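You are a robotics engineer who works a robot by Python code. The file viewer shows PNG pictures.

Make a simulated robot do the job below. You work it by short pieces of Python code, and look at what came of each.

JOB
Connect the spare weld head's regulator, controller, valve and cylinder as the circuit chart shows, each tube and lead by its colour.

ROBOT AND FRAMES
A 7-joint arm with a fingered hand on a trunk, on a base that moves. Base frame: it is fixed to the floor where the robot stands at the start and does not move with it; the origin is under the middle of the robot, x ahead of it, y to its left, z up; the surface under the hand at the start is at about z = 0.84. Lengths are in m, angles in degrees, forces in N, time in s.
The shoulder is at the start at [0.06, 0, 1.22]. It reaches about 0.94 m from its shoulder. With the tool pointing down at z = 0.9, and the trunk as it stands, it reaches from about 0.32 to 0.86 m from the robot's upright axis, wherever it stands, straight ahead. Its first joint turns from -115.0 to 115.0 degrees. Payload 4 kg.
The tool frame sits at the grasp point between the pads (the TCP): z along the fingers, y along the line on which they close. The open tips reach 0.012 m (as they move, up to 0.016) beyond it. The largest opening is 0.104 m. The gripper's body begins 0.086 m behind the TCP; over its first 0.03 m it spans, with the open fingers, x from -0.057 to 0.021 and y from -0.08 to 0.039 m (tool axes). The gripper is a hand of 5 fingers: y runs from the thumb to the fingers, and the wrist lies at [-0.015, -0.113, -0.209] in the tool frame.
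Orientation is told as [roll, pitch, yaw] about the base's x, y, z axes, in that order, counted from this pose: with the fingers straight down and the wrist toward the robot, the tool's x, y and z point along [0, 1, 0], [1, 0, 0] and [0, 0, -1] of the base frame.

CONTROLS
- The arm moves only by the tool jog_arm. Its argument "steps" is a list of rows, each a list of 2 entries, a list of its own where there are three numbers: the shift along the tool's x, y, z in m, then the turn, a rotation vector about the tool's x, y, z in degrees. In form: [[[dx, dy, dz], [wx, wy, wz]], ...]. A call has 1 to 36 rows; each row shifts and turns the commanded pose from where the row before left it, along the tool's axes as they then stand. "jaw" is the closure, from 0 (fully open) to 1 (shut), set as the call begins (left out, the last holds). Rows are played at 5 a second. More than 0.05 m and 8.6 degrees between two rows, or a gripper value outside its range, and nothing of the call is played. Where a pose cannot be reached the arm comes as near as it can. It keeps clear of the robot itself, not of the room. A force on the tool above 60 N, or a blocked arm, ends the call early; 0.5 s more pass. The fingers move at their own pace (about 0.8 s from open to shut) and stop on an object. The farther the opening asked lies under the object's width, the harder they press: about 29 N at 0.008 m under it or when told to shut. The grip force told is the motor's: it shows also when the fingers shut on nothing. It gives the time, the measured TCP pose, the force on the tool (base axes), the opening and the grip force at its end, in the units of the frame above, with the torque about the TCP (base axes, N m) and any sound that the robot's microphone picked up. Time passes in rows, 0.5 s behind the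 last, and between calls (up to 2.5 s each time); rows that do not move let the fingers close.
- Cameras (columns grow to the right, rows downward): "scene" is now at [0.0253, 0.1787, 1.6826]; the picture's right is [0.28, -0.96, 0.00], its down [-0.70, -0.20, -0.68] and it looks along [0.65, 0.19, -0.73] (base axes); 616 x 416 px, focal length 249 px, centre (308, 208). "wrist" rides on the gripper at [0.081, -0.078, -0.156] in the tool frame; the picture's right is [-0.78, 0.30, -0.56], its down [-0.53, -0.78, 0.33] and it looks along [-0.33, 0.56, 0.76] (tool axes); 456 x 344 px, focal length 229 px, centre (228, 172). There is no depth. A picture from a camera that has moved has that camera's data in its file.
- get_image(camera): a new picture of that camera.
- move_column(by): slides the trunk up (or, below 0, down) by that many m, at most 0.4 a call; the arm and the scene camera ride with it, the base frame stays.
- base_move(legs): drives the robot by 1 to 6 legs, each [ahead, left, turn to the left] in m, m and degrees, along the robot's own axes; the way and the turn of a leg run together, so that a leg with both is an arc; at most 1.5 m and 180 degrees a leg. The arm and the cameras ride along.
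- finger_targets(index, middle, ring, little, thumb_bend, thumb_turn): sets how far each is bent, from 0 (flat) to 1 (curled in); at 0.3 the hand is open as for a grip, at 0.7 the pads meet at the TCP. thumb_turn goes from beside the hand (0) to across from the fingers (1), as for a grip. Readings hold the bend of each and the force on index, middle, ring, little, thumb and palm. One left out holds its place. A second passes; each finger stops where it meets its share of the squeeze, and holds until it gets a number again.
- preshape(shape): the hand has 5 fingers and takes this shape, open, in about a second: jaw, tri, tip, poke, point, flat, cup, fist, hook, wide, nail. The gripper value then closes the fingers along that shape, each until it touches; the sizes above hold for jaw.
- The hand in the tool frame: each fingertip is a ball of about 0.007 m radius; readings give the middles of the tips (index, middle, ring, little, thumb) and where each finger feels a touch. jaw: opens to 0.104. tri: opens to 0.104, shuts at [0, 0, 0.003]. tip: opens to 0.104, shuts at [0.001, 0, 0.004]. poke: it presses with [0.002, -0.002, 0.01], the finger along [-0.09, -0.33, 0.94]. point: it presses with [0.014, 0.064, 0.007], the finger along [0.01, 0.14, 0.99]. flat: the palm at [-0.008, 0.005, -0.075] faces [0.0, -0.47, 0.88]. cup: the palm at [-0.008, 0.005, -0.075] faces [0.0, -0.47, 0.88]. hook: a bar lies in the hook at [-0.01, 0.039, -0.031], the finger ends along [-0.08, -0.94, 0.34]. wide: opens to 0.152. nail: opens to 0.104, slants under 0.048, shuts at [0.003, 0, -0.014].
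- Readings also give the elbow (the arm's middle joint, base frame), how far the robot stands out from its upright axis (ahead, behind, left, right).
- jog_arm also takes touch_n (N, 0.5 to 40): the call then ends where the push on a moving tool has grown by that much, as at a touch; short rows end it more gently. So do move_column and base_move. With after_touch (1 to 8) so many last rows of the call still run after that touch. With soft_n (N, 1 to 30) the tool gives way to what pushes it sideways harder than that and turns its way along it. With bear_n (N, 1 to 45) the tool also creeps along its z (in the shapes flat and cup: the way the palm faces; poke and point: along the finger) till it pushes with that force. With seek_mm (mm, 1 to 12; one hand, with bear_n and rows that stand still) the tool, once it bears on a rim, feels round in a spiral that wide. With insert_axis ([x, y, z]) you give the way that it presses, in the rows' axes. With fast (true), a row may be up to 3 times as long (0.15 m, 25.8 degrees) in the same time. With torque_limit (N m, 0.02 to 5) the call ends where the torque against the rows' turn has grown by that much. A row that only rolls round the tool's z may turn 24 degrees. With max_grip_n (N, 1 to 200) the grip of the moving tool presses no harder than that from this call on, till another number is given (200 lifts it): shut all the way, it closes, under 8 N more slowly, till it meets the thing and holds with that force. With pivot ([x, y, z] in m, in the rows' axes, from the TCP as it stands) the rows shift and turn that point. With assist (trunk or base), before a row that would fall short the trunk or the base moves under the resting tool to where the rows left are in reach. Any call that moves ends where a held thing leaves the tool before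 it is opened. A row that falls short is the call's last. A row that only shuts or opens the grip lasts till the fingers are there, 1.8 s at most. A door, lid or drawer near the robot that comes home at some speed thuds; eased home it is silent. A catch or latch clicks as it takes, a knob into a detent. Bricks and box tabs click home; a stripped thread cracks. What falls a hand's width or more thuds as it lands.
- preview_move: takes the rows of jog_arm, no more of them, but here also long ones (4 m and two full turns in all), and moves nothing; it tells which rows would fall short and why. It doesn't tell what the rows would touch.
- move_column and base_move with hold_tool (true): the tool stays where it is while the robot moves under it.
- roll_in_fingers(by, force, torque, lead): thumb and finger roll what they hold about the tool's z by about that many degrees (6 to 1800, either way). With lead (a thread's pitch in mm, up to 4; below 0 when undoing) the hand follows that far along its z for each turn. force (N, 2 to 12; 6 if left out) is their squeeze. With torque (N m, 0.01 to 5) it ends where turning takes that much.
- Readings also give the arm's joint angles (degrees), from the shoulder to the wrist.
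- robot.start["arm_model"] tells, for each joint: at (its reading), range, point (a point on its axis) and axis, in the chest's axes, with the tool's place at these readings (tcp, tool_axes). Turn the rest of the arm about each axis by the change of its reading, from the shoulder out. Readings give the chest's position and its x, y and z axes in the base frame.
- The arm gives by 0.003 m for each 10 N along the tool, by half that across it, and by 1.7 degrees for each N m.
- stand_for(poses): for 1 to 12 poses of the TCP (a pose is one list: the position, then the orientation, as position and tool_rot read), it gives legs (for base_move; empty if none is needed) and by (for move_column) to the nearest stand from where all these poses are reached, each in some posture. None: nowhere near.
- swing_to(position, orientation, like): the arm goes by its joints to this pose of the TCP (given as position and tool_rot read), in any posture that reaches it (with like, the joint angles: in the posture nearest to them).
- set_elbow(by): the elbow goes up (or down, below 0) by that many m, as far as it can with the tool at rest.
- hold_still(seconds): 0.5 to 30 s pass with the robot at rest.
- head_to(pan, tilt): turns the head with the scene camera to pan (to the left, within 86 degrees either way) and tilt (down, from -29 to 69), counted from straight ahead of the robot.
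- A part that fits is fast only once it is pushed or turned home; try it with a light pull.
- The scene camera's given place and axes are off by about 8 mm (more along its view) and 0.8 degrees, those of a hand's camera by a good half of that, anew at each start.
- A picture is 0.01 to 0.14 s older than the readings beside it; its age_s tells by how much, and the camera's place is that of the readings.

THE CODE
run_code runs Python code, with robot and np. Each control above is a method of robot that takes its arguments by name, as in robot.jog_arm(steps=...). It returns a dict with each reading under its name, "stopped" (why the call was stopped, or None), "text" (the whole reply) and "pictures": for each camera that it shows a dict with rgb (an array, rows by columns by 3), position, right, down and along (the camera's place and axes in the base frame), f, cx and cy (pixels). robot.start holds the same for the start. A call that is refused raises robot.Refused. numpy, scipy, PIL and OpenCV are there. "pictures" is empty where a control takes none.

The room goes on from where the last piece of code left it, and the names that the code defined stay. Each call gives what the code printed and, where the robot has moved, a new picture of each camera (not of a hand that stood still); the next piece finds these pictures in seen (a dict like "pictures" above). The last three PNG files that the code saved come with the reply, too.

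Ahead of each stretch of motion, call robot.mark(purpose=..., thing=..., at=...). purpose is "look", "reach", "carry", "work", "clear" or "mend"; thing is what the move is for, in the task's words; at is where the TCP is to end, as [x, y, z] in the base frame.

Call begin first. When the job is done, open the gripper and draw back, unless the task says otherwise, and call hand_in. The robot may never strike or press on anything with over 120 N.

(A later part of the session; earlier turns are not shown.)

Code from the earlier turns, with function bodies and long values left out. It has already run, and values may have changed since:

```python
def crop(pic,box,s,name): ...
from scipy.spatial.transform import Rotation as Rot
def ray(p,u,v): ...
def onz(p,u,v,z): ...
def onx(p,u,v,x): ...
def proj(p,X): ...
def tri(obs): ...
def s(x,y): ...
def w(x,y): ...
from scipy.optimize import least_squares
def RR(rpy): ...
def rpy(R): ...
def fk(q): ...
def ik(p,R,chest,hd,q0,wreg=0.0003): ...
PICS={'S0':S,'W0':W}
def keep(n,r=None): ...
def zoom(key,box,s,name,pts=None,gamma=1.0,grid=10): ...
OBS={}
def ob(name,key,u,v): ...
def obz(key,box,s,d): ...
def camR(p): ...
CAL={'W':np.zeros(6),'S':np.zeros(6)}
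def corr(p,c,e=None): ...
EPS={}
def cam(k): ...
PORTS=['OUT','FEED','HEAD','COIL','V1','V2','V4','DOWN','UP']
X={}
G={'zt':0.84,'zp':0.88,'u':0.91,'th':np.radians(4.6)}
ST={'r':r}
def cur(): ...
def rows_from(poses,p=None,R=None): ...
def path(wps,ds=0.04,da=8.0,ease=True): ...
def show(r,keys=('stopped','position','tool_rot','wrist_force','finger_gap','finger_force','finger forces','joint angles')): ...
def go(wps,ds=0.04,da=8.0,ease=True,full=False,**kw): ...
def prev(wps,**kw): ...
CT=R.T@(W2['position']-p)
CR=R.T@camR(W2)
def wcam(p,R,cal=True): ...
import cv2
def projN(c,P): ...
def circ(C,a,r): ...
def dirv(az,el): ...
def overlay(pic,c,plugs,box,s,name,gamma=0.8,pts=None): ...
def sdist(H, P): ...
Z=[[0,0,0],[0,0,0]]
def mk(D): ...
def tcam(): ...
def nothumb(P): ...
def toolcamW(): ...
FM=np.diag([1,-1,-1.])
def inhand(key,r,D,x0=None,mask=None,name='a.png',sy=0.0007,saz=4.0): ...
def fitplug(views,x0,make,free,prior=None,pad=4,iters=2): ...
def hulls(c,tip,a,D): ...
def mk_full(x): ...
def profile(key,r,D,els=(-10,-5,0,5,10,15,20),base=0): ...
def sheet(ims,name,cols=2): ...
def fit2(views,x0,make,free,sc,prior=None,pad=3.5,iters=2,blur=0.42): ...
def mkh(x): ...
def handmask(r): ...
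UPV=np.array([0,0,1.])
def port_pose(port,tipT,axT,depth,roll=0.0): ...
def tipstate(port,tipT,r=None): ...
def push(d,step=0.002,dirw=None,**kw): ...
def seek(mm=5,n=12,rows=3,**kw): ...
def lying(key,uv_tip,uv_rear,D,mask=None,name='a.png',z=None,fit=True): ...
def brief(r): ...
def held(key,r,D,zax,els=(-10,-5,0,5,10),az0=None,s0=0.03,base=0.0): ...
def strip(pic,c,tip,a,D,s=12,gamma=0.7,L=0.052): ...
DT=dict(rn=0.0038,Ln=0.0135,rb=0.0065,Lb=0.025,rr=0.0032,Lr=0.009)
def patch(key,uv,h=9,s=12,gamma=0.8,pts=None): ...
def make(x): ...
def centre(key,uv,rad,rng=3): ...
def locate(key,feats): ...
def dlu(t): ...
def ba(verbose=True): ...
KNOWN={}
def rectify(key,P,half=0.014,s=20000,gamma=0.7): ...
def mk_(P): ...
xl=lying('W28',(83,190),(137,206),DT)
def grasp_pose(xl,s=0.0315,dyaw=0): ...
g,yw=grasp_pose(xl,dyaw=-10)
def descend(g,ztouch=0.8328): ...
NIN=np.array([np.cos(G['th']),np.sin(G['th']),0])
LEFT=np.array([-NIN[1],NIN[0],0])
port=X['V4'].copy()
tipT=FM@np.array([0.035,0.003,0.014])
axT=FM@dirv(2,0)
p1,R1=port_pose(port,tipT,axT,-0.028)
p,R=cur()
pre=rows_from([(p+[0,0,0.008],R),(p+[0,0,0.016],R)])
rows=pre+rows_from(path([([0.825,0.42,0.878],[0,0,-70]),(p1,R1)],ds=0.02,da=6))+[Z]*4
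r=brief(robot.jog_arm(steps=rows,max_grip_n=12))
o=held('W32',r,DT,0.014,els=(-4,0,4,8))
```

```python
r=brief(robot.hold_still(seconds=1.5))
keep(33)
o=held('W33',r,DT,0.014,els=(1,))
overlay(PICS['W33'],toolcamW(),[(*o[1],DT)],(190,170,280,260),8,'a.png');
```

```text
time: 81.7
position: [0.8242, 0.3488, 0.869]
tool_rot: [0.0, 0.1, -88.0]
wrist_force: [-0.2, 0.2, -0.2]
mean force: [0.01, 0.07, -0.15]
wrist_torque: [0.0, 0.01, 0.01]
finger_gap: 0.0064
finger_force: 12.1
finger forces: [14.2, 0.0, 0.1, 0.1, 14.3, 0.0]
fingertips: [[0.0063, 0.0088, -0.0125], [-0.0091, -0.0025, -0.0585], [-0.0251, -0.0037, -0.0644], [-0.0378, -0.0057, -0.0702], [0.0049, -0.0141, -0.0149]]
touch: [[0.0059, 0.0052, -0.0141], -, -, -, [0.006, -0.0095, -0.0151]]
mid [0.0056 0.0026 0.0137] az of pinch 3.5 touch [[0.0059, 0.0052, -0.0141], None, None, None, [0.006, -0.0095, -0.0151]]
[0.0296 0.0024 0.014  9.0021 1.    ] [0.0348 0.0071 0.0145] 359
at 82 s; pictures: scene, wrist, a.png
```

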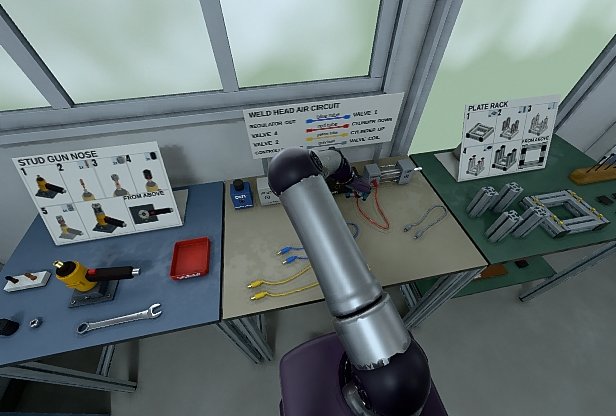

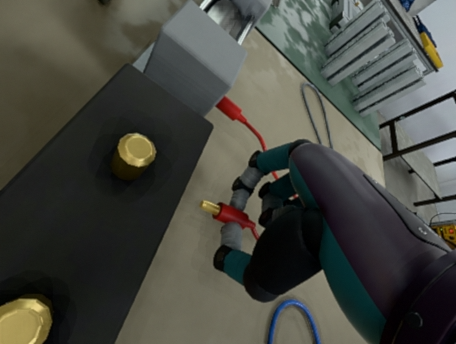

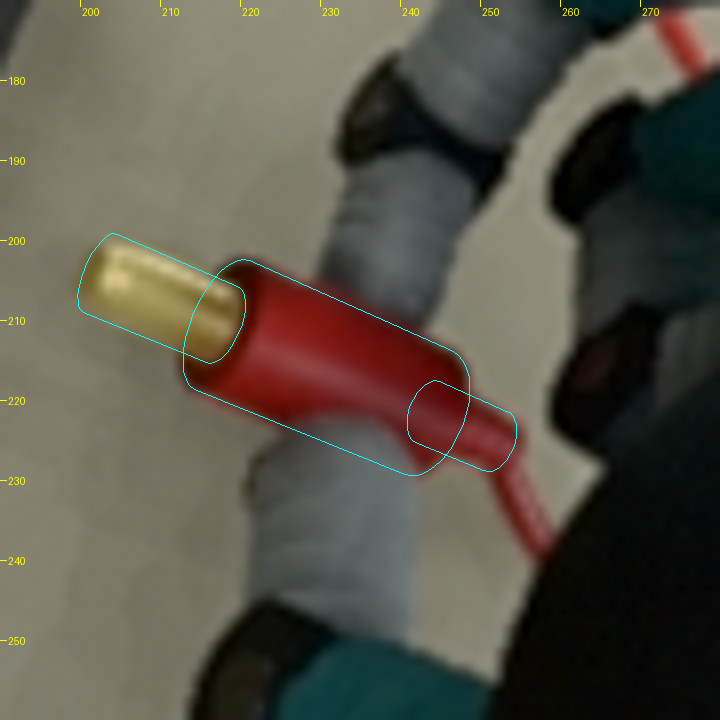

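```python
tipT=FM@np.array([0.0353,0.0064,0.0145]);axT=FM@dirv(4.5,1)
p1,R1=port_pose(port,tipT,axT,-0.012)
r=go([(p1,R1)],ds=0.008,da=4);tipstate(port,tipT);print(r['fingertips'],r['touch'])
keep(34,r)
zoom('W34',(190,170,280,260),8,'a.png',gamma=0.8);
zoom('W34',(0,100,200,344),4,'b.png',gamma=0.8,pts=[proj(cam('W34'),X[n]) for n in('br1','br2','valTR','sV')]);
```

```text
3 rows stopped: None | position: [0.8388, 0.3481, 0.8724] | tool_rot: [-1.0, 0.1, -90.5] | wrist_force: [0.8, 0.0, 0.9] | finger_gap: 0.0064 | finger_force: 12.3 | finger forces: [14.3, 0.0, 0.0, 0.0, 14.3, 0.1] | joint angles: [-14.3, 65.9, -38.7, 68.2, -2.6, 53.0, 92.0]
tip depth/left/up mm [-12.4  -0.6   1.3] force in/left/up [ 0.8 -0.1  0.9]
[[0.0063, 0.0088, -0.0125], [-0.0091, -0.0025, -0.0585], [-0.0251, -0.0037, -0.0644], [-0.0378, -0.0057, -0.0702], [0.0049, -0.0141, -0.0149]] [[0.0058, 0.005, -0.014], None, None, None, [0.0065, -0.0097, -0.0151]]
at 83 s; pictures: scene, wrist, a.png, b.png
```

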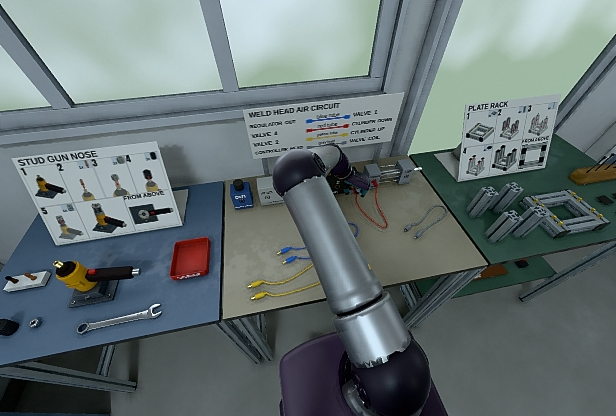

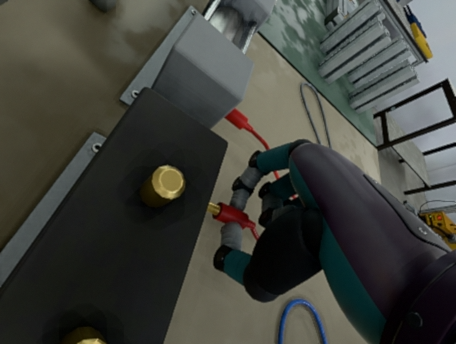

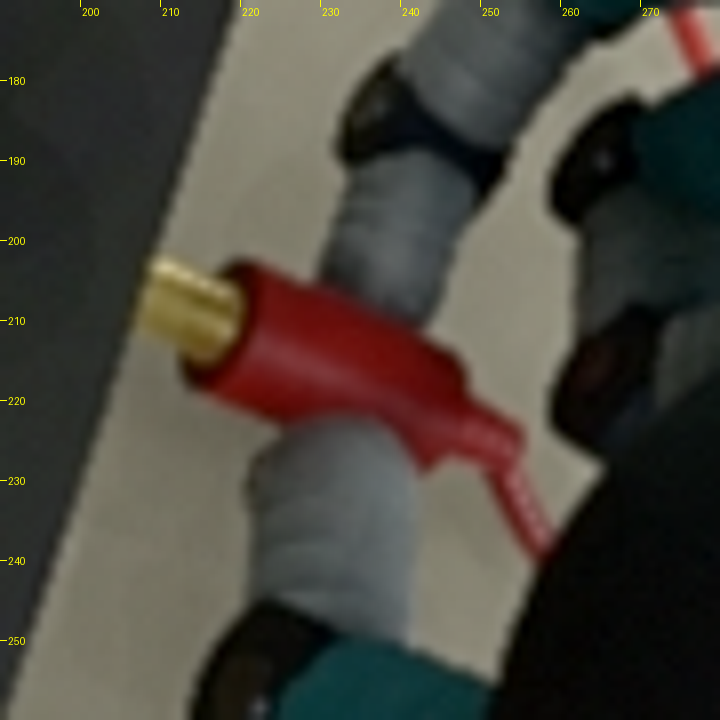

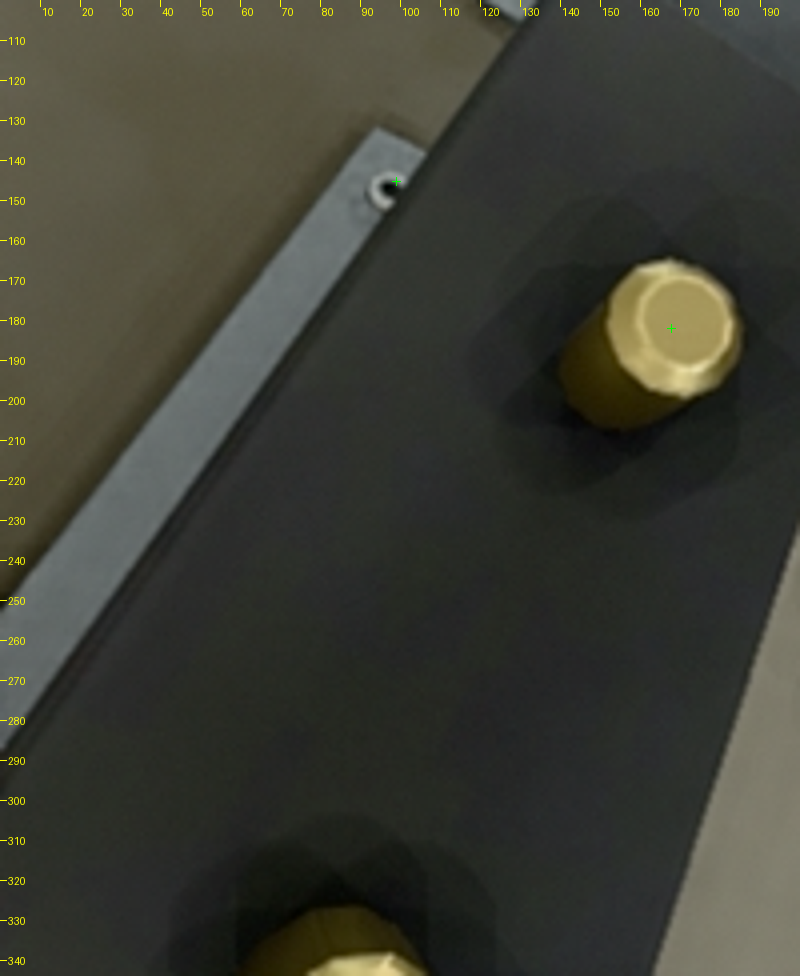

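```python
def locate2(key,o):
    def f(e):
        c=corr(PICS[key],CAL['W'],e);return np.concatenate([(proj(c,X[n])-uv)/s for n,uv,s in o]+[e[:3]/0.0008,e[3:]/np.radians(.15)])
    e=least_squares(f,np.zeros(6),x_scale=1e-3).x;EPS[key]=e
    c=cam(key);M=np.c_[c['right'],c['down'],c['along']];tc=tcam();Mt=np.c_[tc['right'],tc['down'],tc['along']]
    R=M@Mt.T;p=c['position']-R@tc['position']
    print(key,'shift',(e[:3]*1000).round(1),np.degrees(e[3:]).round(2),'TCP',p,rpy(R).round(1),[(proj(c,X[n])-uv).round(1) for n,uv,s in o])
    return p,R
tipT=FM@np.array([0.0353,0.0071,0.0145])
sheet([patch('W34',(135,94),h=12,s=16,pts=[proj(cam('W34'),X['sL'])]),patch('W34',(97,147),h=12,s=16)],'a.png')
p,R=locate2('W34',[('sV',(97.2,146.9),0.5),('br2',(168.6,182),2.0)]);print(dlu(p+R@tipT))
tipstate(port,tipT)
```

```text
W34 shift [-0.2 -0.7  0.2] [-0.17  0.03 -0.06] TCP [0.8387 0.3482 0.872 ] [ -1.   -0.1 -90.6] [array([ 0.4, -0.4]), array([-2.5,  2.1])]
[-12.4   0.3   0.9]
tip depth/left/up mm [-12.3   0.1   1.3] force in/left/up [ 0.8 -0.1  0.9]
at 83 s; pictures: a.png
```

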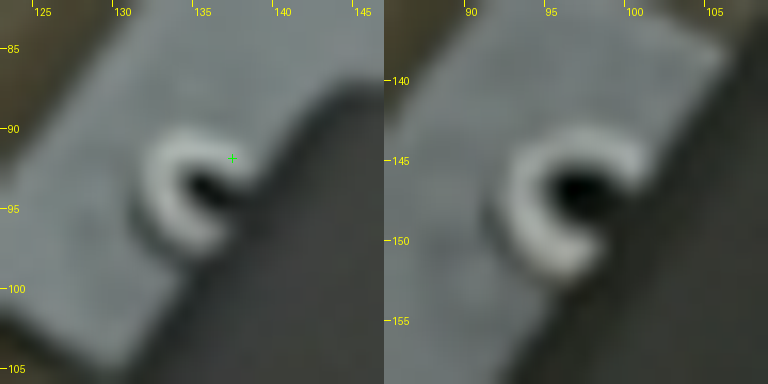

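```python
def ease_in(cur_dlu,to=0.002,touch=3.0):
    p,R=cur();d0=cur_dlu[0]/1000;lat=-LEFT*cur_dlu[1]/1000-UPV*cur_dlu[2]/1000
    ds=list(np.linspace(d0,-0.003,max(2,int(np.ceil((-0.003-d0)/0.004)))+1)[1:]);k=len(ds)
    ds+=list(np.arange(-0.002,to+1e-6,0.001))
    poses=[(p+NIN*(d-d0)+lat*min(1,(i+1)/k),R) for i,d in enumerate(ds)]
    return brief(robot.jog_arm(steps=rows_from(poses)+[Z]*3,touch_n=touch))
robot.mark(purpose="work",thing="push red plug into valve port 4",at=[float(a) for a in port_pose(port,tipT,axT,0.012)[0]])
r=ease_in([-12.3,0.2,0.9]);tipstate(port,tipT)
keep(35,r)
overlay(PICS['W35'],toolcamW(),[(FM@tipT,dirv(9,1),DT)],(190,170,280,260),8,'a.png',pts=[proj(cam('W35'),port)]);
```

```text
time: 84.9
position: [0.8528, 0.3488, 0.8721]
tool_rot: [-1.0, 0.1, -90.5]
wrist_force: [-3.5, -0.6, 0.3]
mean force: [-2.48, -0.89, 0.13]
wrist_torque: [0.0, -0.08, -0.03]
finger_gap: 0.0064
finger_force: 12.2
finger forces: [14.3, 0.1, 0.1, 0.1, 14.0, 0.0]
fingertips: [[0.0063, 0.0088, -0.0125], [-0.0091, -0.0025, -0.0585], [-0.0251, -0.0037, -0.0644], [-0.0378, -0.0057, -0.0702], [0.0049, -0.0141, -0.0149]]
touch: [[0.0064, 0.0049, -0.0134], -, -, -, [0.005, -0.009, -0.015]]
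tip depth/left/up mm [ 1.7 -0.1  1. ] force in/left/up [-2.5 -0.7  0.1]
at 85 s; pictures: scene, wrist, a.png
```

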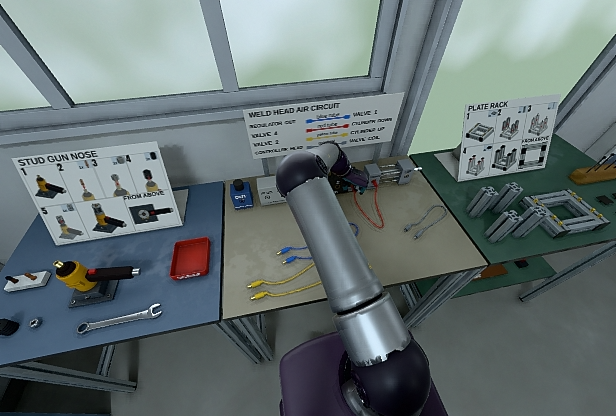

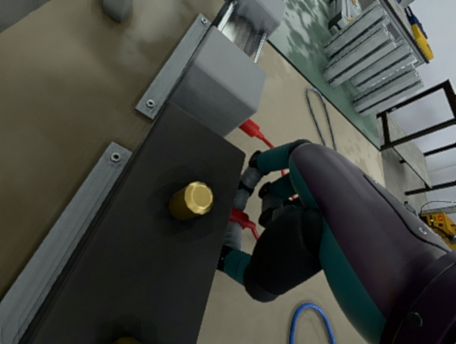

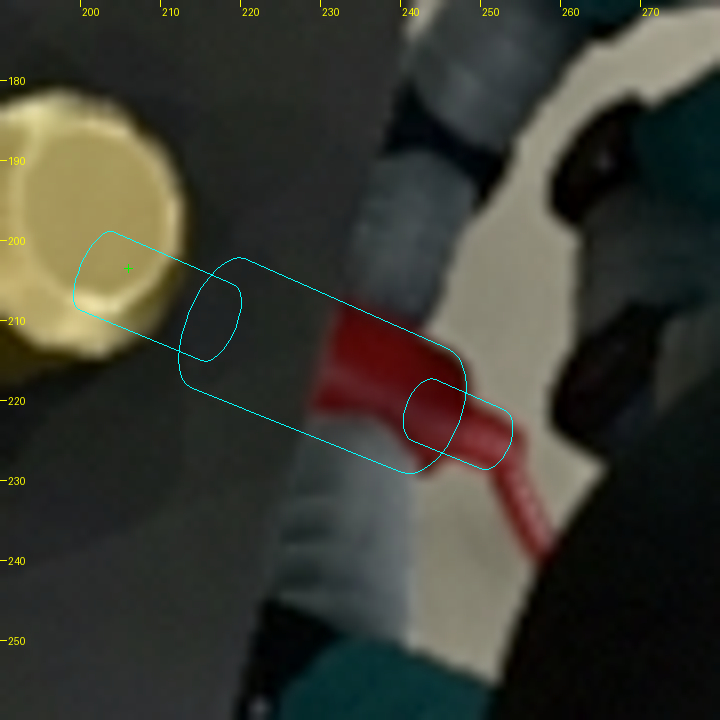

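```python
def bear(offs,n=3,rest=3):
    """offs: (left,up) mm offsets from the present pose, one per row"""
    p,R=cur();poses=[(p+LEFT*a/1000+UPV*b/1000,R) for a,b in offs]
    return brief(robot.jog_arm(steps=rows_from(poses)+[Z]*rest,bear_n=n,insert_axis=[float(a) for a in R.T@NIN]))
r=bear([(-0.4,-0.15),(-0.8,-0.3),(-1.2,-0.45),(-1.5,-0.6)],n=3.5,rest=4);tipstate(port,tipT)
keep(36,r)
overlay(PICS['W36'],toolcamW(),[(FM@tipT,dirv(9,1),DT)],(190,170,280,260),8,'a.png',pts=[proj(cam('W36'),port)]);
```

```text
time: 86.9
position: [0.8538, 0.3491, 0.8689]
tool_rot: [-0.9, 0.1, -90.4]
wrist_force: [-3.2, -0.7, 0.1]
mean force: [-2.96, -0.04, -0.11]
wrist_torque: [-0.01, -0.04, 0.01]
finger_gap: 0.0064
finger_force: 11.9
finger forces: [13.6, 0.0, 0.0, 0.0, 13.9, 0.0]
fingertips: [[0.0063, 0.0088, -0.0125], [-0.0091, -0.0025, -0.0585], [-0.0251, -0.0037, -0.0644], [-0.0378, -0.0057, -0.0702], [0.0038, -0.0139, -0.0146]]
touch: [[0.0052, 0.005, -0.0142], -, -, -, [0.005, -0.0089, -0.0151]]
tip depth/left/up mm [ 2.7  0.2 -2.1] force in/left/up [-3.   0.2 -0.1]
at 87 s; pictures: scene, wrist, a.png
```

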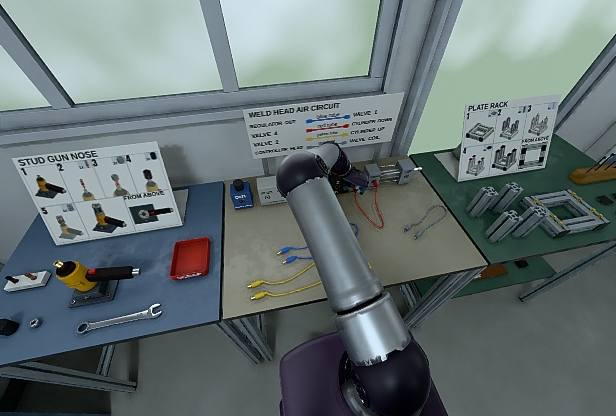

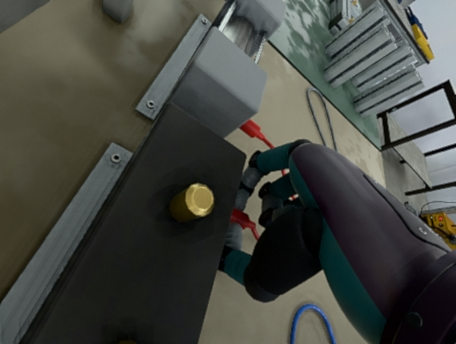

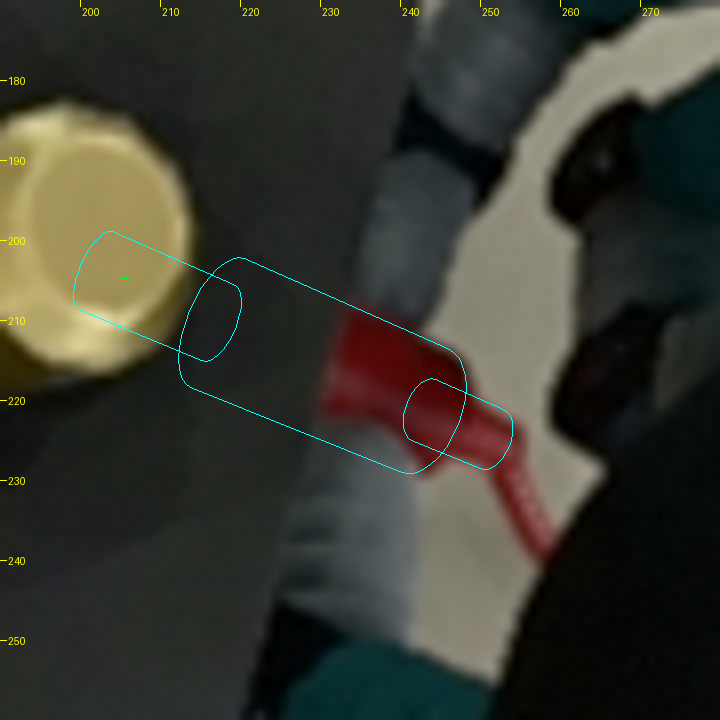

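```python
def studtop(key,uv):
    # centroid of the bright top of a brass stud (flat top and chamfer)
    a=PICS[key]['rgb'].astype(float);U,V=np.meshgrid(np.arange(456)+.5,np.arange(344)+.5)
    m=((a[...,2]>55)&(a[...,0]-a[...,2]>25)&(a[...,0]>110)&(np.hypot(U-uv[0],V-uv[1])<26)).astype(np.uint8)
    cs,_=cv2.findContours(m,cv2.RETR_EXTERNAL,cv2.CHAIN_APPROX_NONE);H=cv2.convexHull(max(cs,key=cv2.contourArea));M=cv2.moments(H)
    return np.array([M['m10']/M['m00']+.5,M['m01']/M['m00']+.5]),np.sqrt(M['m00']/np.pi)
ims=[]
for k,uv in(('W32',(137,150)),('W33',(137,150)),('W34',(168,182)),('W35',(198,198)),('W36',(198,199))):
    c_,rad=studtop(k,uv);ob('br2',k,*c_);print(k,c_,rad);ims.append(patch(k,c_,h=22,s=5,pts=[c_]))
for k in('W35','W36'):
    for n,uv,rad in(('sV',(115,157),4.5),('sL',(150,103),3.5)):
        c_,q=centre(k,uv,rad);ob(n,k,*c_);print(k,n,c_,q);ims.append(patch(k,c_,h=11,s=10,pts=[c_]))
ob('sV','W34',97.2,146.9);ob('sL','W34',135.6,93.9)
sheet(ims,'a.png',5)
ba(['V4','br2','sV','sL'])
def hand(key):
    c=cam(key);M=np.c_[c['right'],c['down'],c['along']];tc=tcam();Mt=np.c_[tc['right'],tc['down'],tc['along']]
    R=M@Mt.T;return c['position']-R@tc['position'],R
port=X['V4'].copy();port[2]=0.885
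for k in('W32','W34','W35','W36'):
    p,R=hand(k);print(k,p,rpy(R),(EPS[k][:3]*1000).round(1),dlu(p+R@tipT))
```

```text
W32 [136.2097 150.1206] 16.65076307158569
W33 [136.4309 149.7637] 16.669868944849245
W34 [167.7905 181.9884] 15.389040103942165
W35 [198.5037 197.6152] 14.189115652895625
W36 [199.3465 199.558 ] 14.21712972884144
W35 sV [116.125 156.75 ] 0.8731362494681253
W35 sL [150.75 103.25] 0.6771145135934651
W36 sV [116.5   157.625] 0.9332233027695578
W36 sL [151.25  103.875] 0.8561518889239024
cost 40.7 W [-3.5715 -6.4979 -4.3335] [ 0.1298 -0.0757 -0.4693] sd [0.61   0.6372 0.8629]
[0.8846 0.9082 0.0666] 3.8168543545754763 sd [0.0006 0.0009 0.0024] tool [array([ 1.2, -0.5]), array([ 0.5, -0.6]), array([ 0.6, -0.8]), array([ 0.2, -0.4]), array([ 0.6, -0.1])]
V4 [0.8866 0.3553 0.8847] [0.6 0.6 0.7] S1[ 0.2 -0. ] W0[-0.1  0.2] S0[-0.6 -0.1] W3[0.1 0.1] W28[-0.1 -0.1]
br2 [0.915  0.3835 0.945 ] [0.5 0.6 0.7] W3[-0.1  0.1] W0[ 0.8 -0.3] W28[0.1 0.2] W32[-0.1  0. ] W33[-0.1  0. ] W34[-0.1 -0. ] W35[0.2 0. ] W36[0. 0.]
sL [0.9603 0.2788 0.8476] [0.6 0.8 1.5] W9[0.1 0. ] W10[-0.1  0.1] W11[-0.1 -0.2] W13[0.1 0. ] W14[0.  0.1] W15[0.1 0. ] W35[-0.1 -0.1] W36[-0.1 -0. ] W34[ 0.1 -0.1]
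sV [0.9561 0.3426 0.8477] [0.6 0.6 1.3] W9[-0.1  0.1] W10[ 0.  -0.1] W11[0.1 0.2] W13[-0.1 -0. ] W14[-0.  -0.1] W35[-0.  -0.1] W36[ 0.1 -0.1] W34[0.1 0.1]
W32 [0.8248 0.3495 0.8703] [ -0.0247   0.1474 -87.9218] [ 0.5  0.3 -0.1] [-26.5   4.3  -0.2]
W34 [0.8387 0.349  0.8719] [ -0.9972   0.0034 -90.5957] [-0.  -0.2  0. ] [-12.2   1.2   0.7]
W35 [0.8533 0.3498 0.871 ] [ -0.9433  -0.03   -90.5917] [-0.4 -0.3  0.6] [ 2.4  1.1 -0.1]
W36 [0.854  0.3493 0.8708] [ -0.922    0.0496 -90.5598] [-0.1 -0.1  0.1] [ 3.   0.5 -0.2]
at 87 s; pictures: a.png
```

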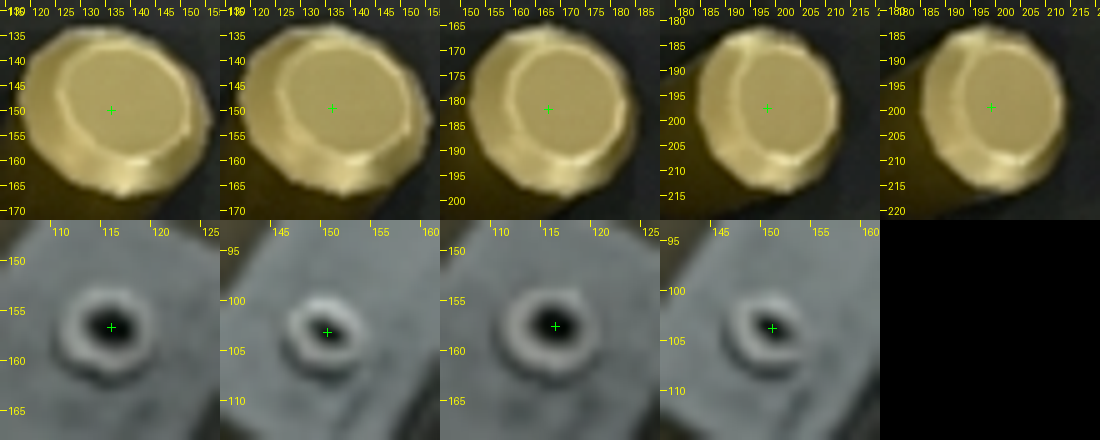

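```python
def cur():
    r=ST['r'];w=(r.get('pictures') or {}).get('wrist')
    p,R=np.array(r['position'],float),RR(r['tool_rot'])
    if w is not None and not r.get('fake'):
        Rc=camR(w)@CR.T;pc=np.array(w['position'])-Rc@CT
        return 0.75*pc+0.25*p,Rot.from_matrix([Rc,R]).mean().as_matrix()
    return p,R
def press(dist,left=0.0,up=0.0,dyaw=0.0,touch=15,step=0.0012):
    p,R=cur();n=int(round(dist/step));pin=np.array([0.005,-0.002,-0.014]);poses=[]
    for i in range(1,n+1):
        f_=min(1,i/(n*0.45));Ri=Rot.from_euler('z',dyaw*f_,degrees=True).as_matrix()@R
        poses.append((p+R@pin-Ri@pin+NIN*dist*i/n+LEFT*left*f_+UPV*up*f_,Ri))
    return brief(robot.jog_arm(steps=rows_from(poses)+[Z]*2,touch_n=touch))
r=press(0.016,left=0.0015,dyaw=2.5,touch=15)
keep(37,r);p,R=cur();print(dlu(p+R@tipT))
zoom('W37',(190,150,300,280),7,'a.png',gamma=0.7);
```

```text
time: 90.2
position: [0.8622, 0.3494, 0.8697]
tool_rot: [-1.2, -0.2, -88.7]
wrist_force: [-7.5, 2.1, 2.6]
wrist_torque: [0.02, -0.1, 0.05]
finger_gap: 0.0072
finger_force: 11.7
finger forces: [13.2, 0.0, 0.0, 0.1, 16.4, 0.1]
fingertips: [[0.0059, 0.0081, -0.0144], [-0.0091, -0.0025, -0.0585], [-0.0251, -0.0037, -0.0644], [-0.0378, -0.0057, -0.0702], [0.0028, -0.0159, -0.0146]]
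touch: [[0.0056, 0.0038, -0.0141], -, -, -, [0.004, -0.0096, -0.0142]]
stopped in row 14: the force on the tool changed by as much as was asked; the commanded pose now lies on the row's line, as far along as the tool got
[11.1  1.3 -1.6]
at 90 s; pictures: scene, wrist, a.png
```

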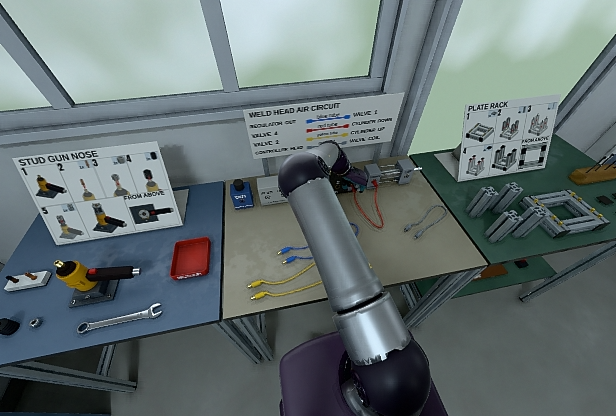

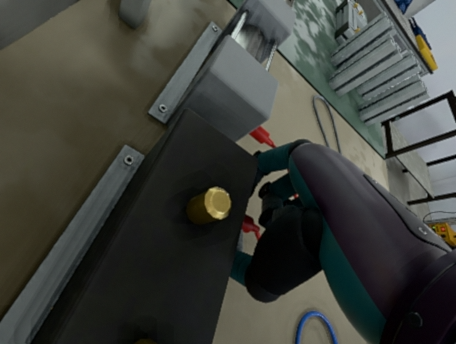

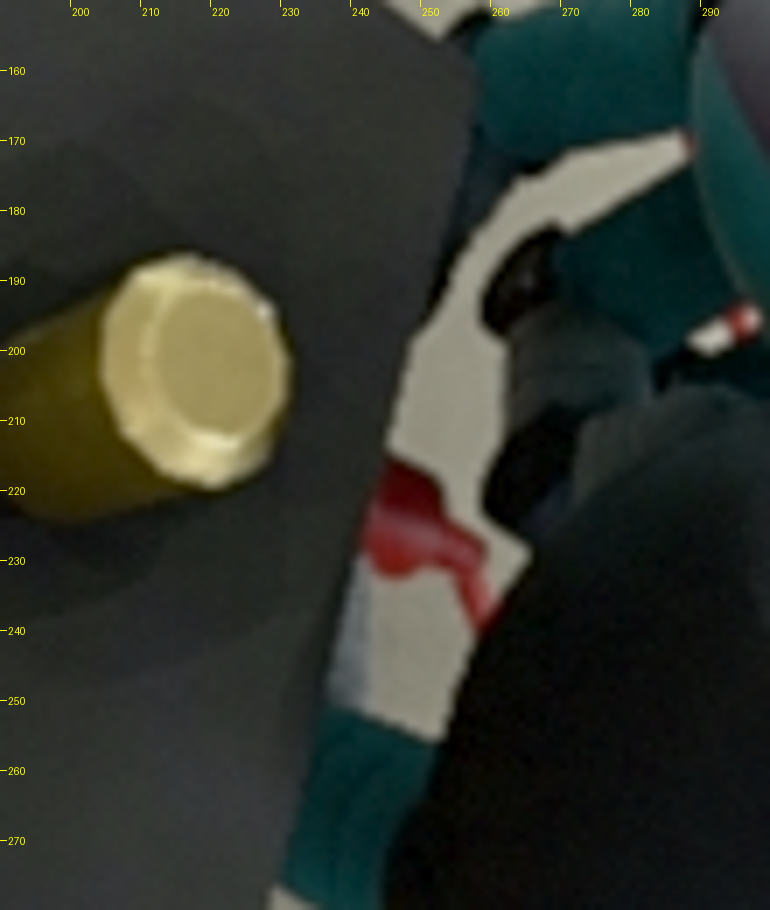

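```python
for n,uv,rad in(('sV',(129,160),4.5),('sL',(163,109),3.5)):
    c_,q=centre('W37',uv,rad);ob(n,'W37',*c_)
c_,rad=studtop('W37',(218,203));ob('br2','W37',*c_)
p,R=locate2('W37',[(n,OBS[n]['W37'],0.3) for n in('sV','sL','br2')])
ft=np.array(r['fingertips']);print('pinch',dlu(p+R@((ft[0]+ft[4])/2)))
def mkw2(x):
    a=dirv(np.degrees(G['th'])+x[3],x[4]);return port+a*x[0]+LEFT*x[1]+UPV*x[2],a,DT
m_=lambda P:(P[:,0]>246-(P[:,1]-214)*0.22)&(P[:,1]<234)&(P[:,0]<260)
for el in(-4,0,4):
    xx,cst=fitplug([(PICS['W37'],cam('W37'),m_)],[0.008,0,0.0,0,el],mkw2,[0,3]);print(xx,cst)
    if el==0: overlay(PICS['W37'],cam('W37'),[mkw2(xx)],(200,185,280,255),9,'a.png')
zoom('S37',(330,165,385,205),16,'b.png',gamma=0.7,pts=[proj(cam('S37'),port)]);
```

```text
W37 shift [-0.   0.1 -0.1] [-0.05 -0.01 -0.  ] TCP [0.8623 0.3493 0.869 ] [ -1.1  -0.2 -88.6] [array([ 0.1, -0. ]), array([-0. , -0.1]), array([-0.,  0.])]
pinch [-19.9  -0.7  -1.6]
[ 0.0086  0.      0.      0.0728 -4.    ] 392.37606119224364
[0.0073 0.     0.     2.0254 0.    ] 370.3661269829167
[0.0058 0.     0.     3.9197 4.    ] 342.5860359036484
at 90 s; pictures: a.png, b.png
```

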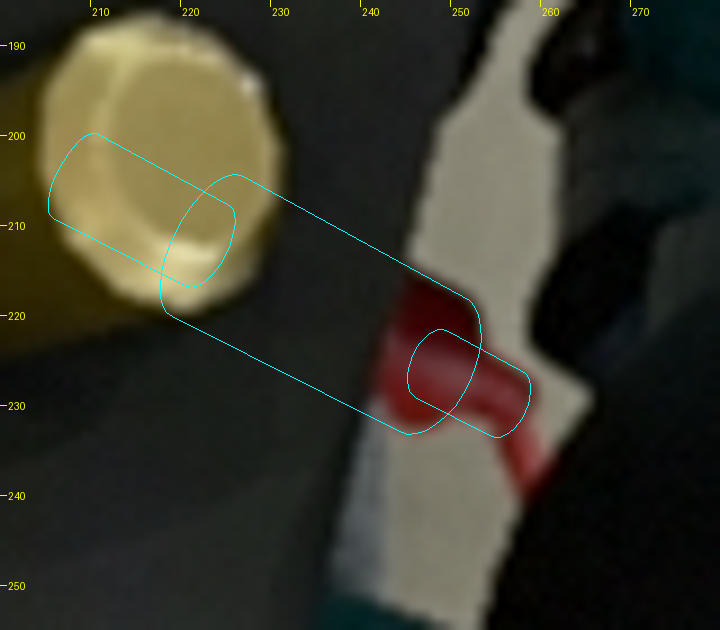

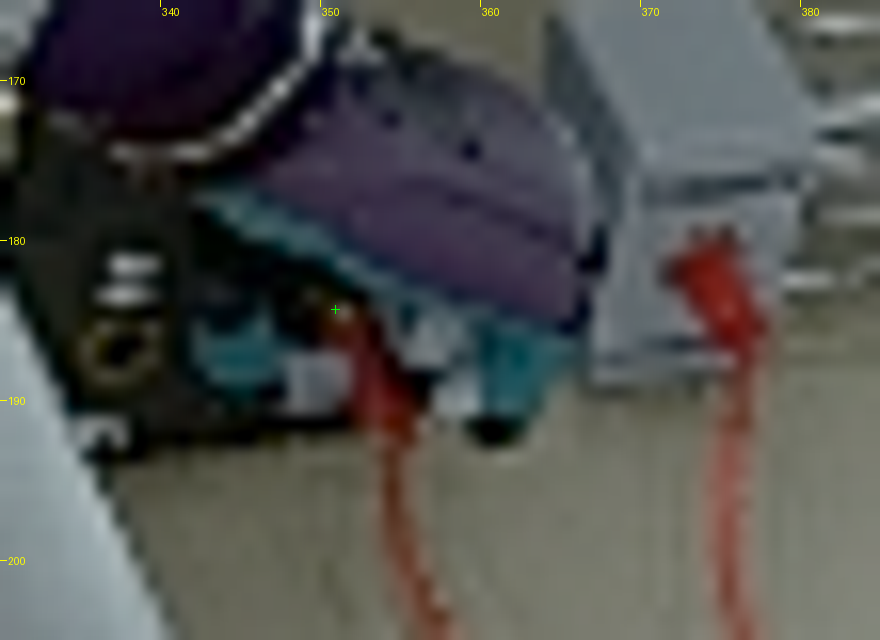

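```python
p,R=cur()
r=brief(robot.jog_arm(steps=rows_from([(p+LEFT*0.0004+UPV*0.0009,R),(p+LEFT*0.0008+UPV*0.0018,R)])+[Z],max_grip_n=20))
r=push(0.009,step=0.001,touch_n=16,rest=2)
keep(38,r);p,R=cur();ft=np.array(r['fingertips']);print('pinch',dlu(p+R@((ft[0]+ft[4])/2)))
zoom('W38',(190,150,300,280),7,'a.png',gamma=0.7);
```

```text
time: 91.0
position: [0.8626, 0.3499, 0.8697]
tool_rot: [-1.2, -0.1, -88.5]
wrist_force: [-4.8, 2.2, 0.3]
wrist_torque: [-0.02, -0.07, 0.09]
finger_gap: 0.0064
finger_force: 19.9
finger forces: [18.5, 0.1, 0.1, 0.0, 20.9, 0.0]
fingertips: [[0.0039, 0.0078, -0.0148], [-0.0085, -0.0019, -0.0593], [-0.0251, -0.0037, -0.0644], [-0.0378, -0.0057, -0.0702], [0.0044, -0.0147, -0.0136]]
touch: [[0.0027, 0.0036, -0.0144], -, -, -, [0.0048, -0.01, -0.0152]]
time: 93.4
position: [0.8697, 0.3509, 0.8699]
tool_rot: [-1.2, -0.2, -88.7]
wrist_force: [-10.7, 2.4, 0.6]
mean force: [-9.72, 2.6, 0.91]
wrist_torque: [-0.02, -0.16, 0.07]
finger_gap: 0.0065
finger_force: 19.8
finger forces: [18.1, 0.0, 0.0, 0.0, 21.4, 0.0]
fingertips: [[0.0039, 0.0078, -0.0148], [-0.0085, -0.0019, -0.0593], [-0.0251, -0.0037, -0.0644], [-0.0378, -0.0057, -0.0702], [0.0027, -0.0138, -0.0159]]
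touch: [[0.0039, 0.004, -0.014], -, -, -, [0.0033, -0.0095, -0.0155]]
heard: snap
pinch [-13.4  -0.4   0.2]
at 93 s; pictures: scene, wrist, a.png
```

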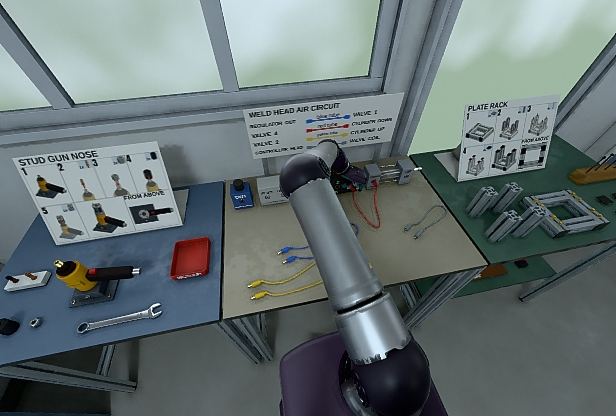

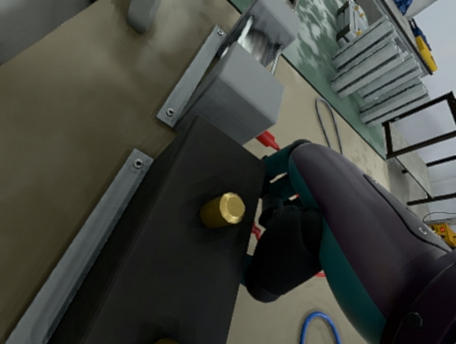

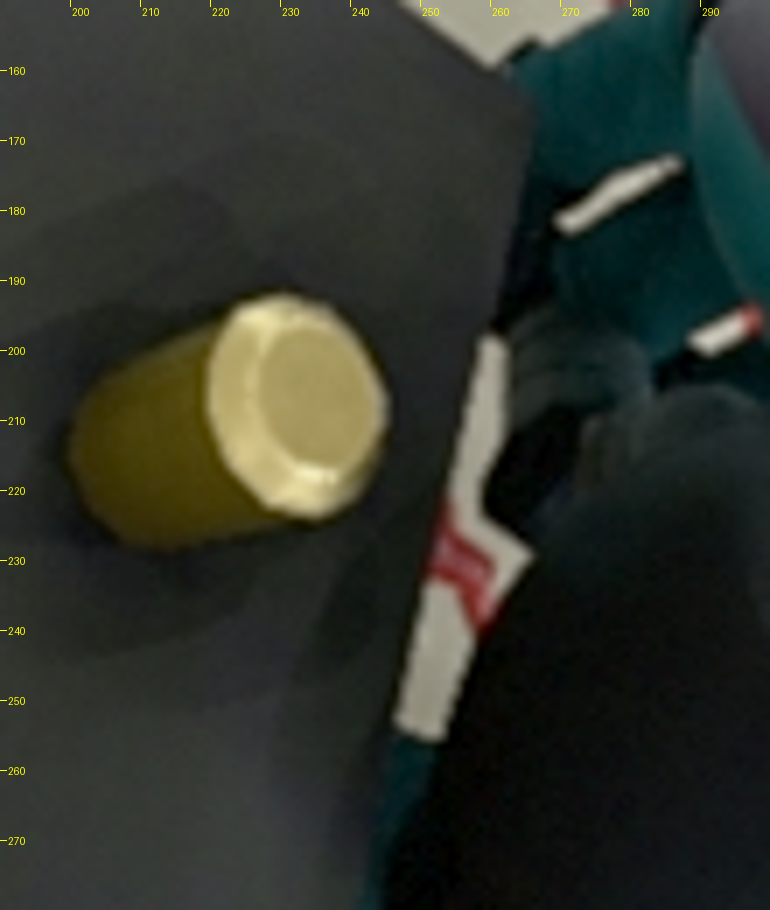

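```python
robot.mark(purpose="work",thing="light pull on the red plug in valve port 4",at=[0.866,0.3505,0.870])
r=push(-0.008,step=0.002,rest=2)
keep(39,r);p,R=cur();ft=np.array(r['fingertips']);print('pinch',dlu(p+R@((ft[0]+ft[4])/2)))
tc=tcam()
for nm,uv,xx_ in(('thumb IP closed',(223,258),0.004),('thumb IP open',(221,272),0.002),('thumb MCP open',(262,275),0.003),('index DIP closed',(243,187),0.006),('index DIP open',(252,178),0.003),('index PIP closed',(257,163),0.006),('index PIP open',(270,154),0.005),('middle PIP',(266,192),-0.01),('middle DIP',(265,216),-0.009),('index MCP',(300,150),0.006)):
    print(nm,onx(tc,*uv,xx_))
zoom('W33',(190,130,330,310),6,'a.png',gamma=0.6);zoom('W29',(190,130,330,310),6,'b.png',gamma=0.6);
```

```text
time: 94.7
position: [0.8666, 0.3517, 0.8714]
tool_rot: [-1.3, -0.1, -88.4]
wrist_force: [4.7, 3.4, -0.9]
mean force: [4.37, 2.71, -0.81]
wrist_torque: [-0.04, 0.06, 0.07]
finger_gap: 0.0064
finger_force: 20.5
finger forces: [18.8, 0.0, 0.0, 0.1, 21.4, 0.1]
fingertips: [[0.0039, 0.0078, -0.0148], [-0.0085, -0.0019, -0.0593], [-0.0251, -0.0037, -0.0644], [-0.0378, -0.0057, -0.0702], [0.0055, -0.0152, -0.0153]]
touch: [[0.0039, 0.0037, -0.0136], -, -, -, [0.0048, -0.0102, -0.0146]]
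pinch [-15.1   1.2   1.3]
thumb IP closed [ 0.004  -0.0339 -0.0131]
thumb IP open [ 0.002  -0.0429 -0.013 ]
thumb MCP open [ 0.003  -0.0447 -0.057 ]
index DIP closed [ 0.006   0.0277 -0.0121]
index DIP open [ 0.003   0.0377 -0.0169]
index PIP closed [ 0.006   0.0503 -0.0225]
index PIP open [ 0.005   0.0544 -0.0367]
middle PIP [-0.01    0.0286 -0.024 ]
middle DIP [-0.009   0.0033 -0.0317]
index MCP [ 0.006   0.0386 -0.072 ]
at 95 s; pictures: scene, wrist, a.png, b.png
```

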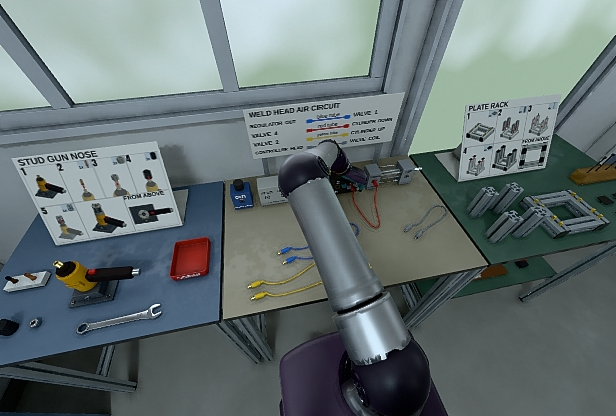

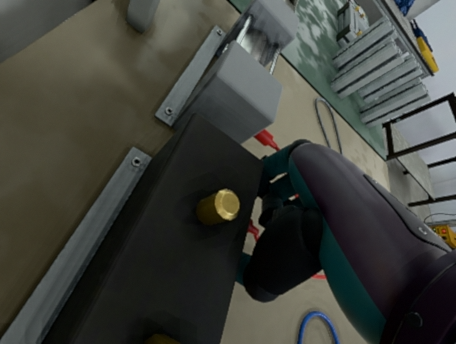

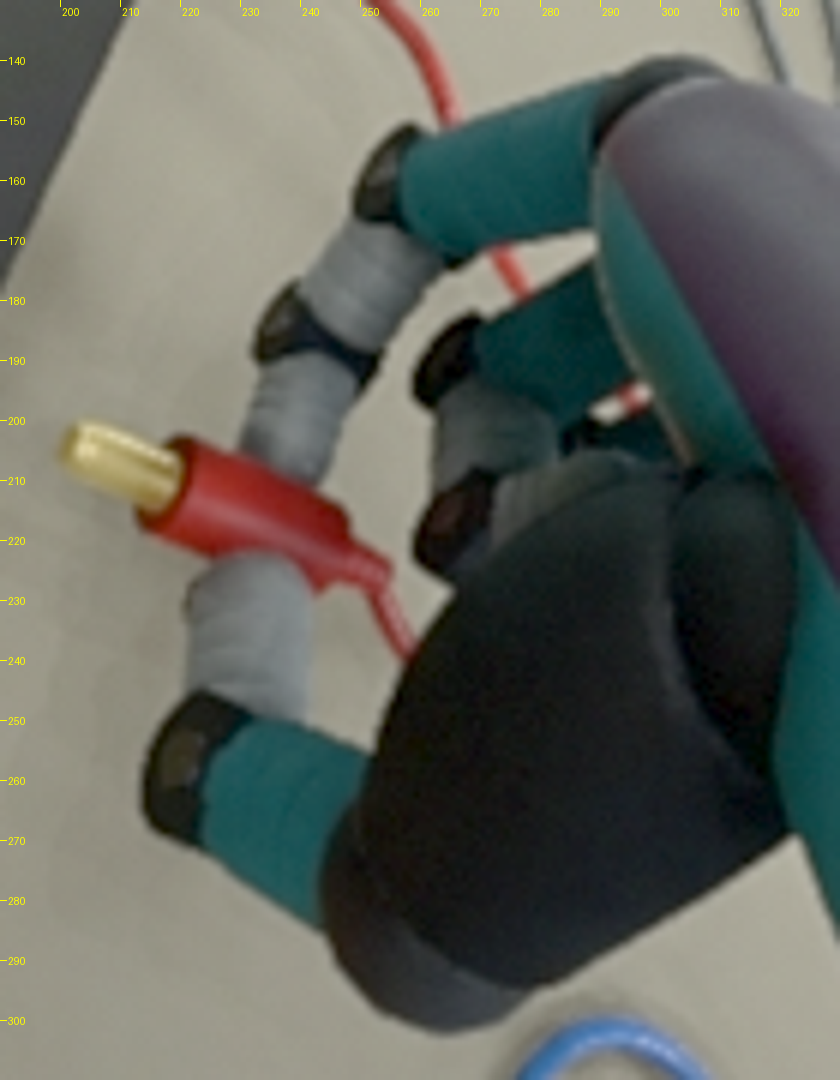

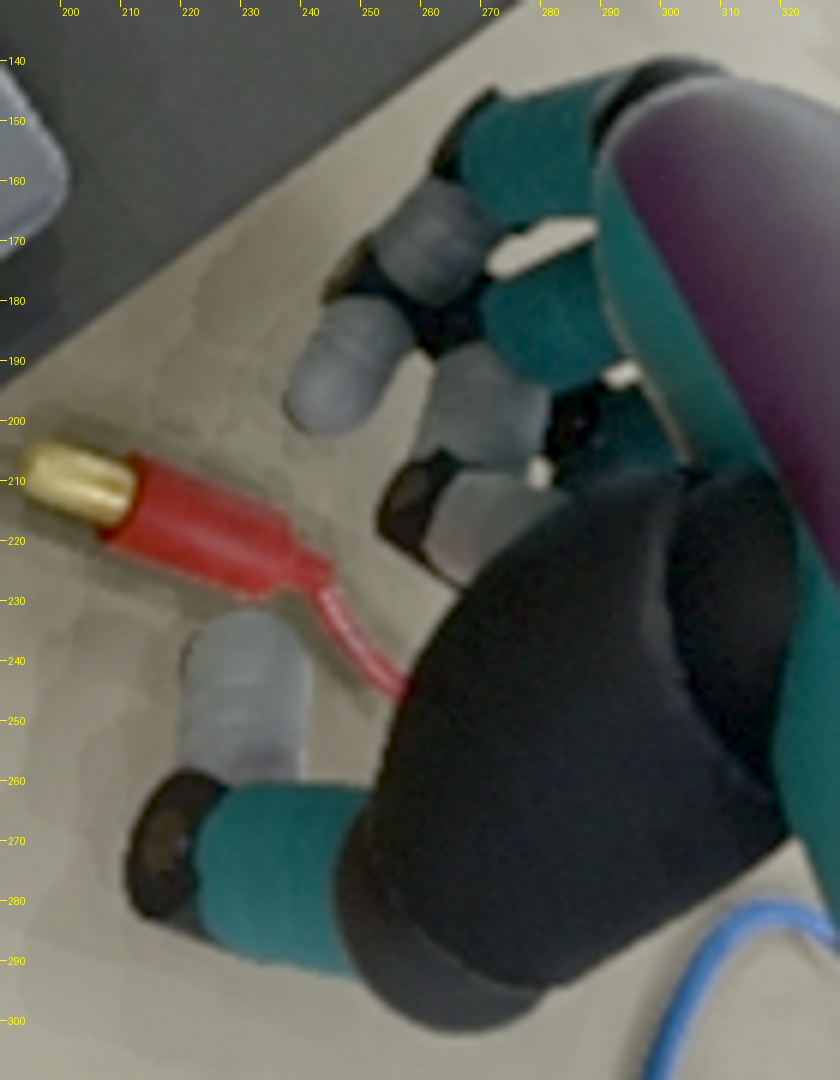

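```python
def go(wps,ds=0.04,da=8.0,ease=True,full=False,rest=0,**kw):
    rows=rows_from(path(wps,ds,da,ease))+[Z]*rest
    r=robot.jog_arm(steps=rows,**kw);ST['r']=r
    if full: brief(r)
    else: print(len(rows),'rows',end=' ');show(r)
    return r
robot.mark(purpose="clear",thing="red plug in valve port 4",at=[0.84,0.36,0.92])
r=robot.jog_arm(steps=[Z],jaw=0.76);ST['r']=r;show(r)
p,R=cur()
robot.mark(purpose="reach",thing="blue tube's first plug",at=[0.649,0.633,0.853])
r=go([(p+[-0.005,0,0.022],R),([0.82,0.385,0.925],[0,0,-72]),([0.74,0.50,0.945],[0,0,-30])],ds=0.035)
r=robot.preshape(shape="tip");ST['r']=r
keep(40)
zoom('W40',(0,0,330,344),4,'b.png',gamma=0.7,pts=[proj(cam('W40'),X[n]) for n in PORTS+['b1tip','b2tip']]);
```

```text
stopped: None | position: [0.8665, 0.3509, 0.8711] | tool_rot: [-1.3, -0.1, -88.4] | wrist_force: [-0.8, -0.5, 0.6] | finger_gap: 0.0255 | finger_force: 0.2 | finger forces: [0.1, 0.0, 0.0, 0.1, 0.0, 0.0] | joint angles: [-12.1, 69.0, -37.8, 60.4, -2.6, 56.0, 90.2]
10 rows stopped: None | position: [0.7389, 0.4985, 0.9448] | tool_rot: [-0.2, -0.1, -30.2] | wrist_force: [0.4, -0.7, -0.3] | finger_gap: 0.0243 | finger_force: 0.0 | finger forces: [0.0, 0.0, 0.1, 0.0, 0.0, 0.1] | joint angles: [-34.9, 33.9, -37.0, 112.2, -22.7, 11.7, 63.6]
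at 101 s; pictures: scene, wrist, b.png
```

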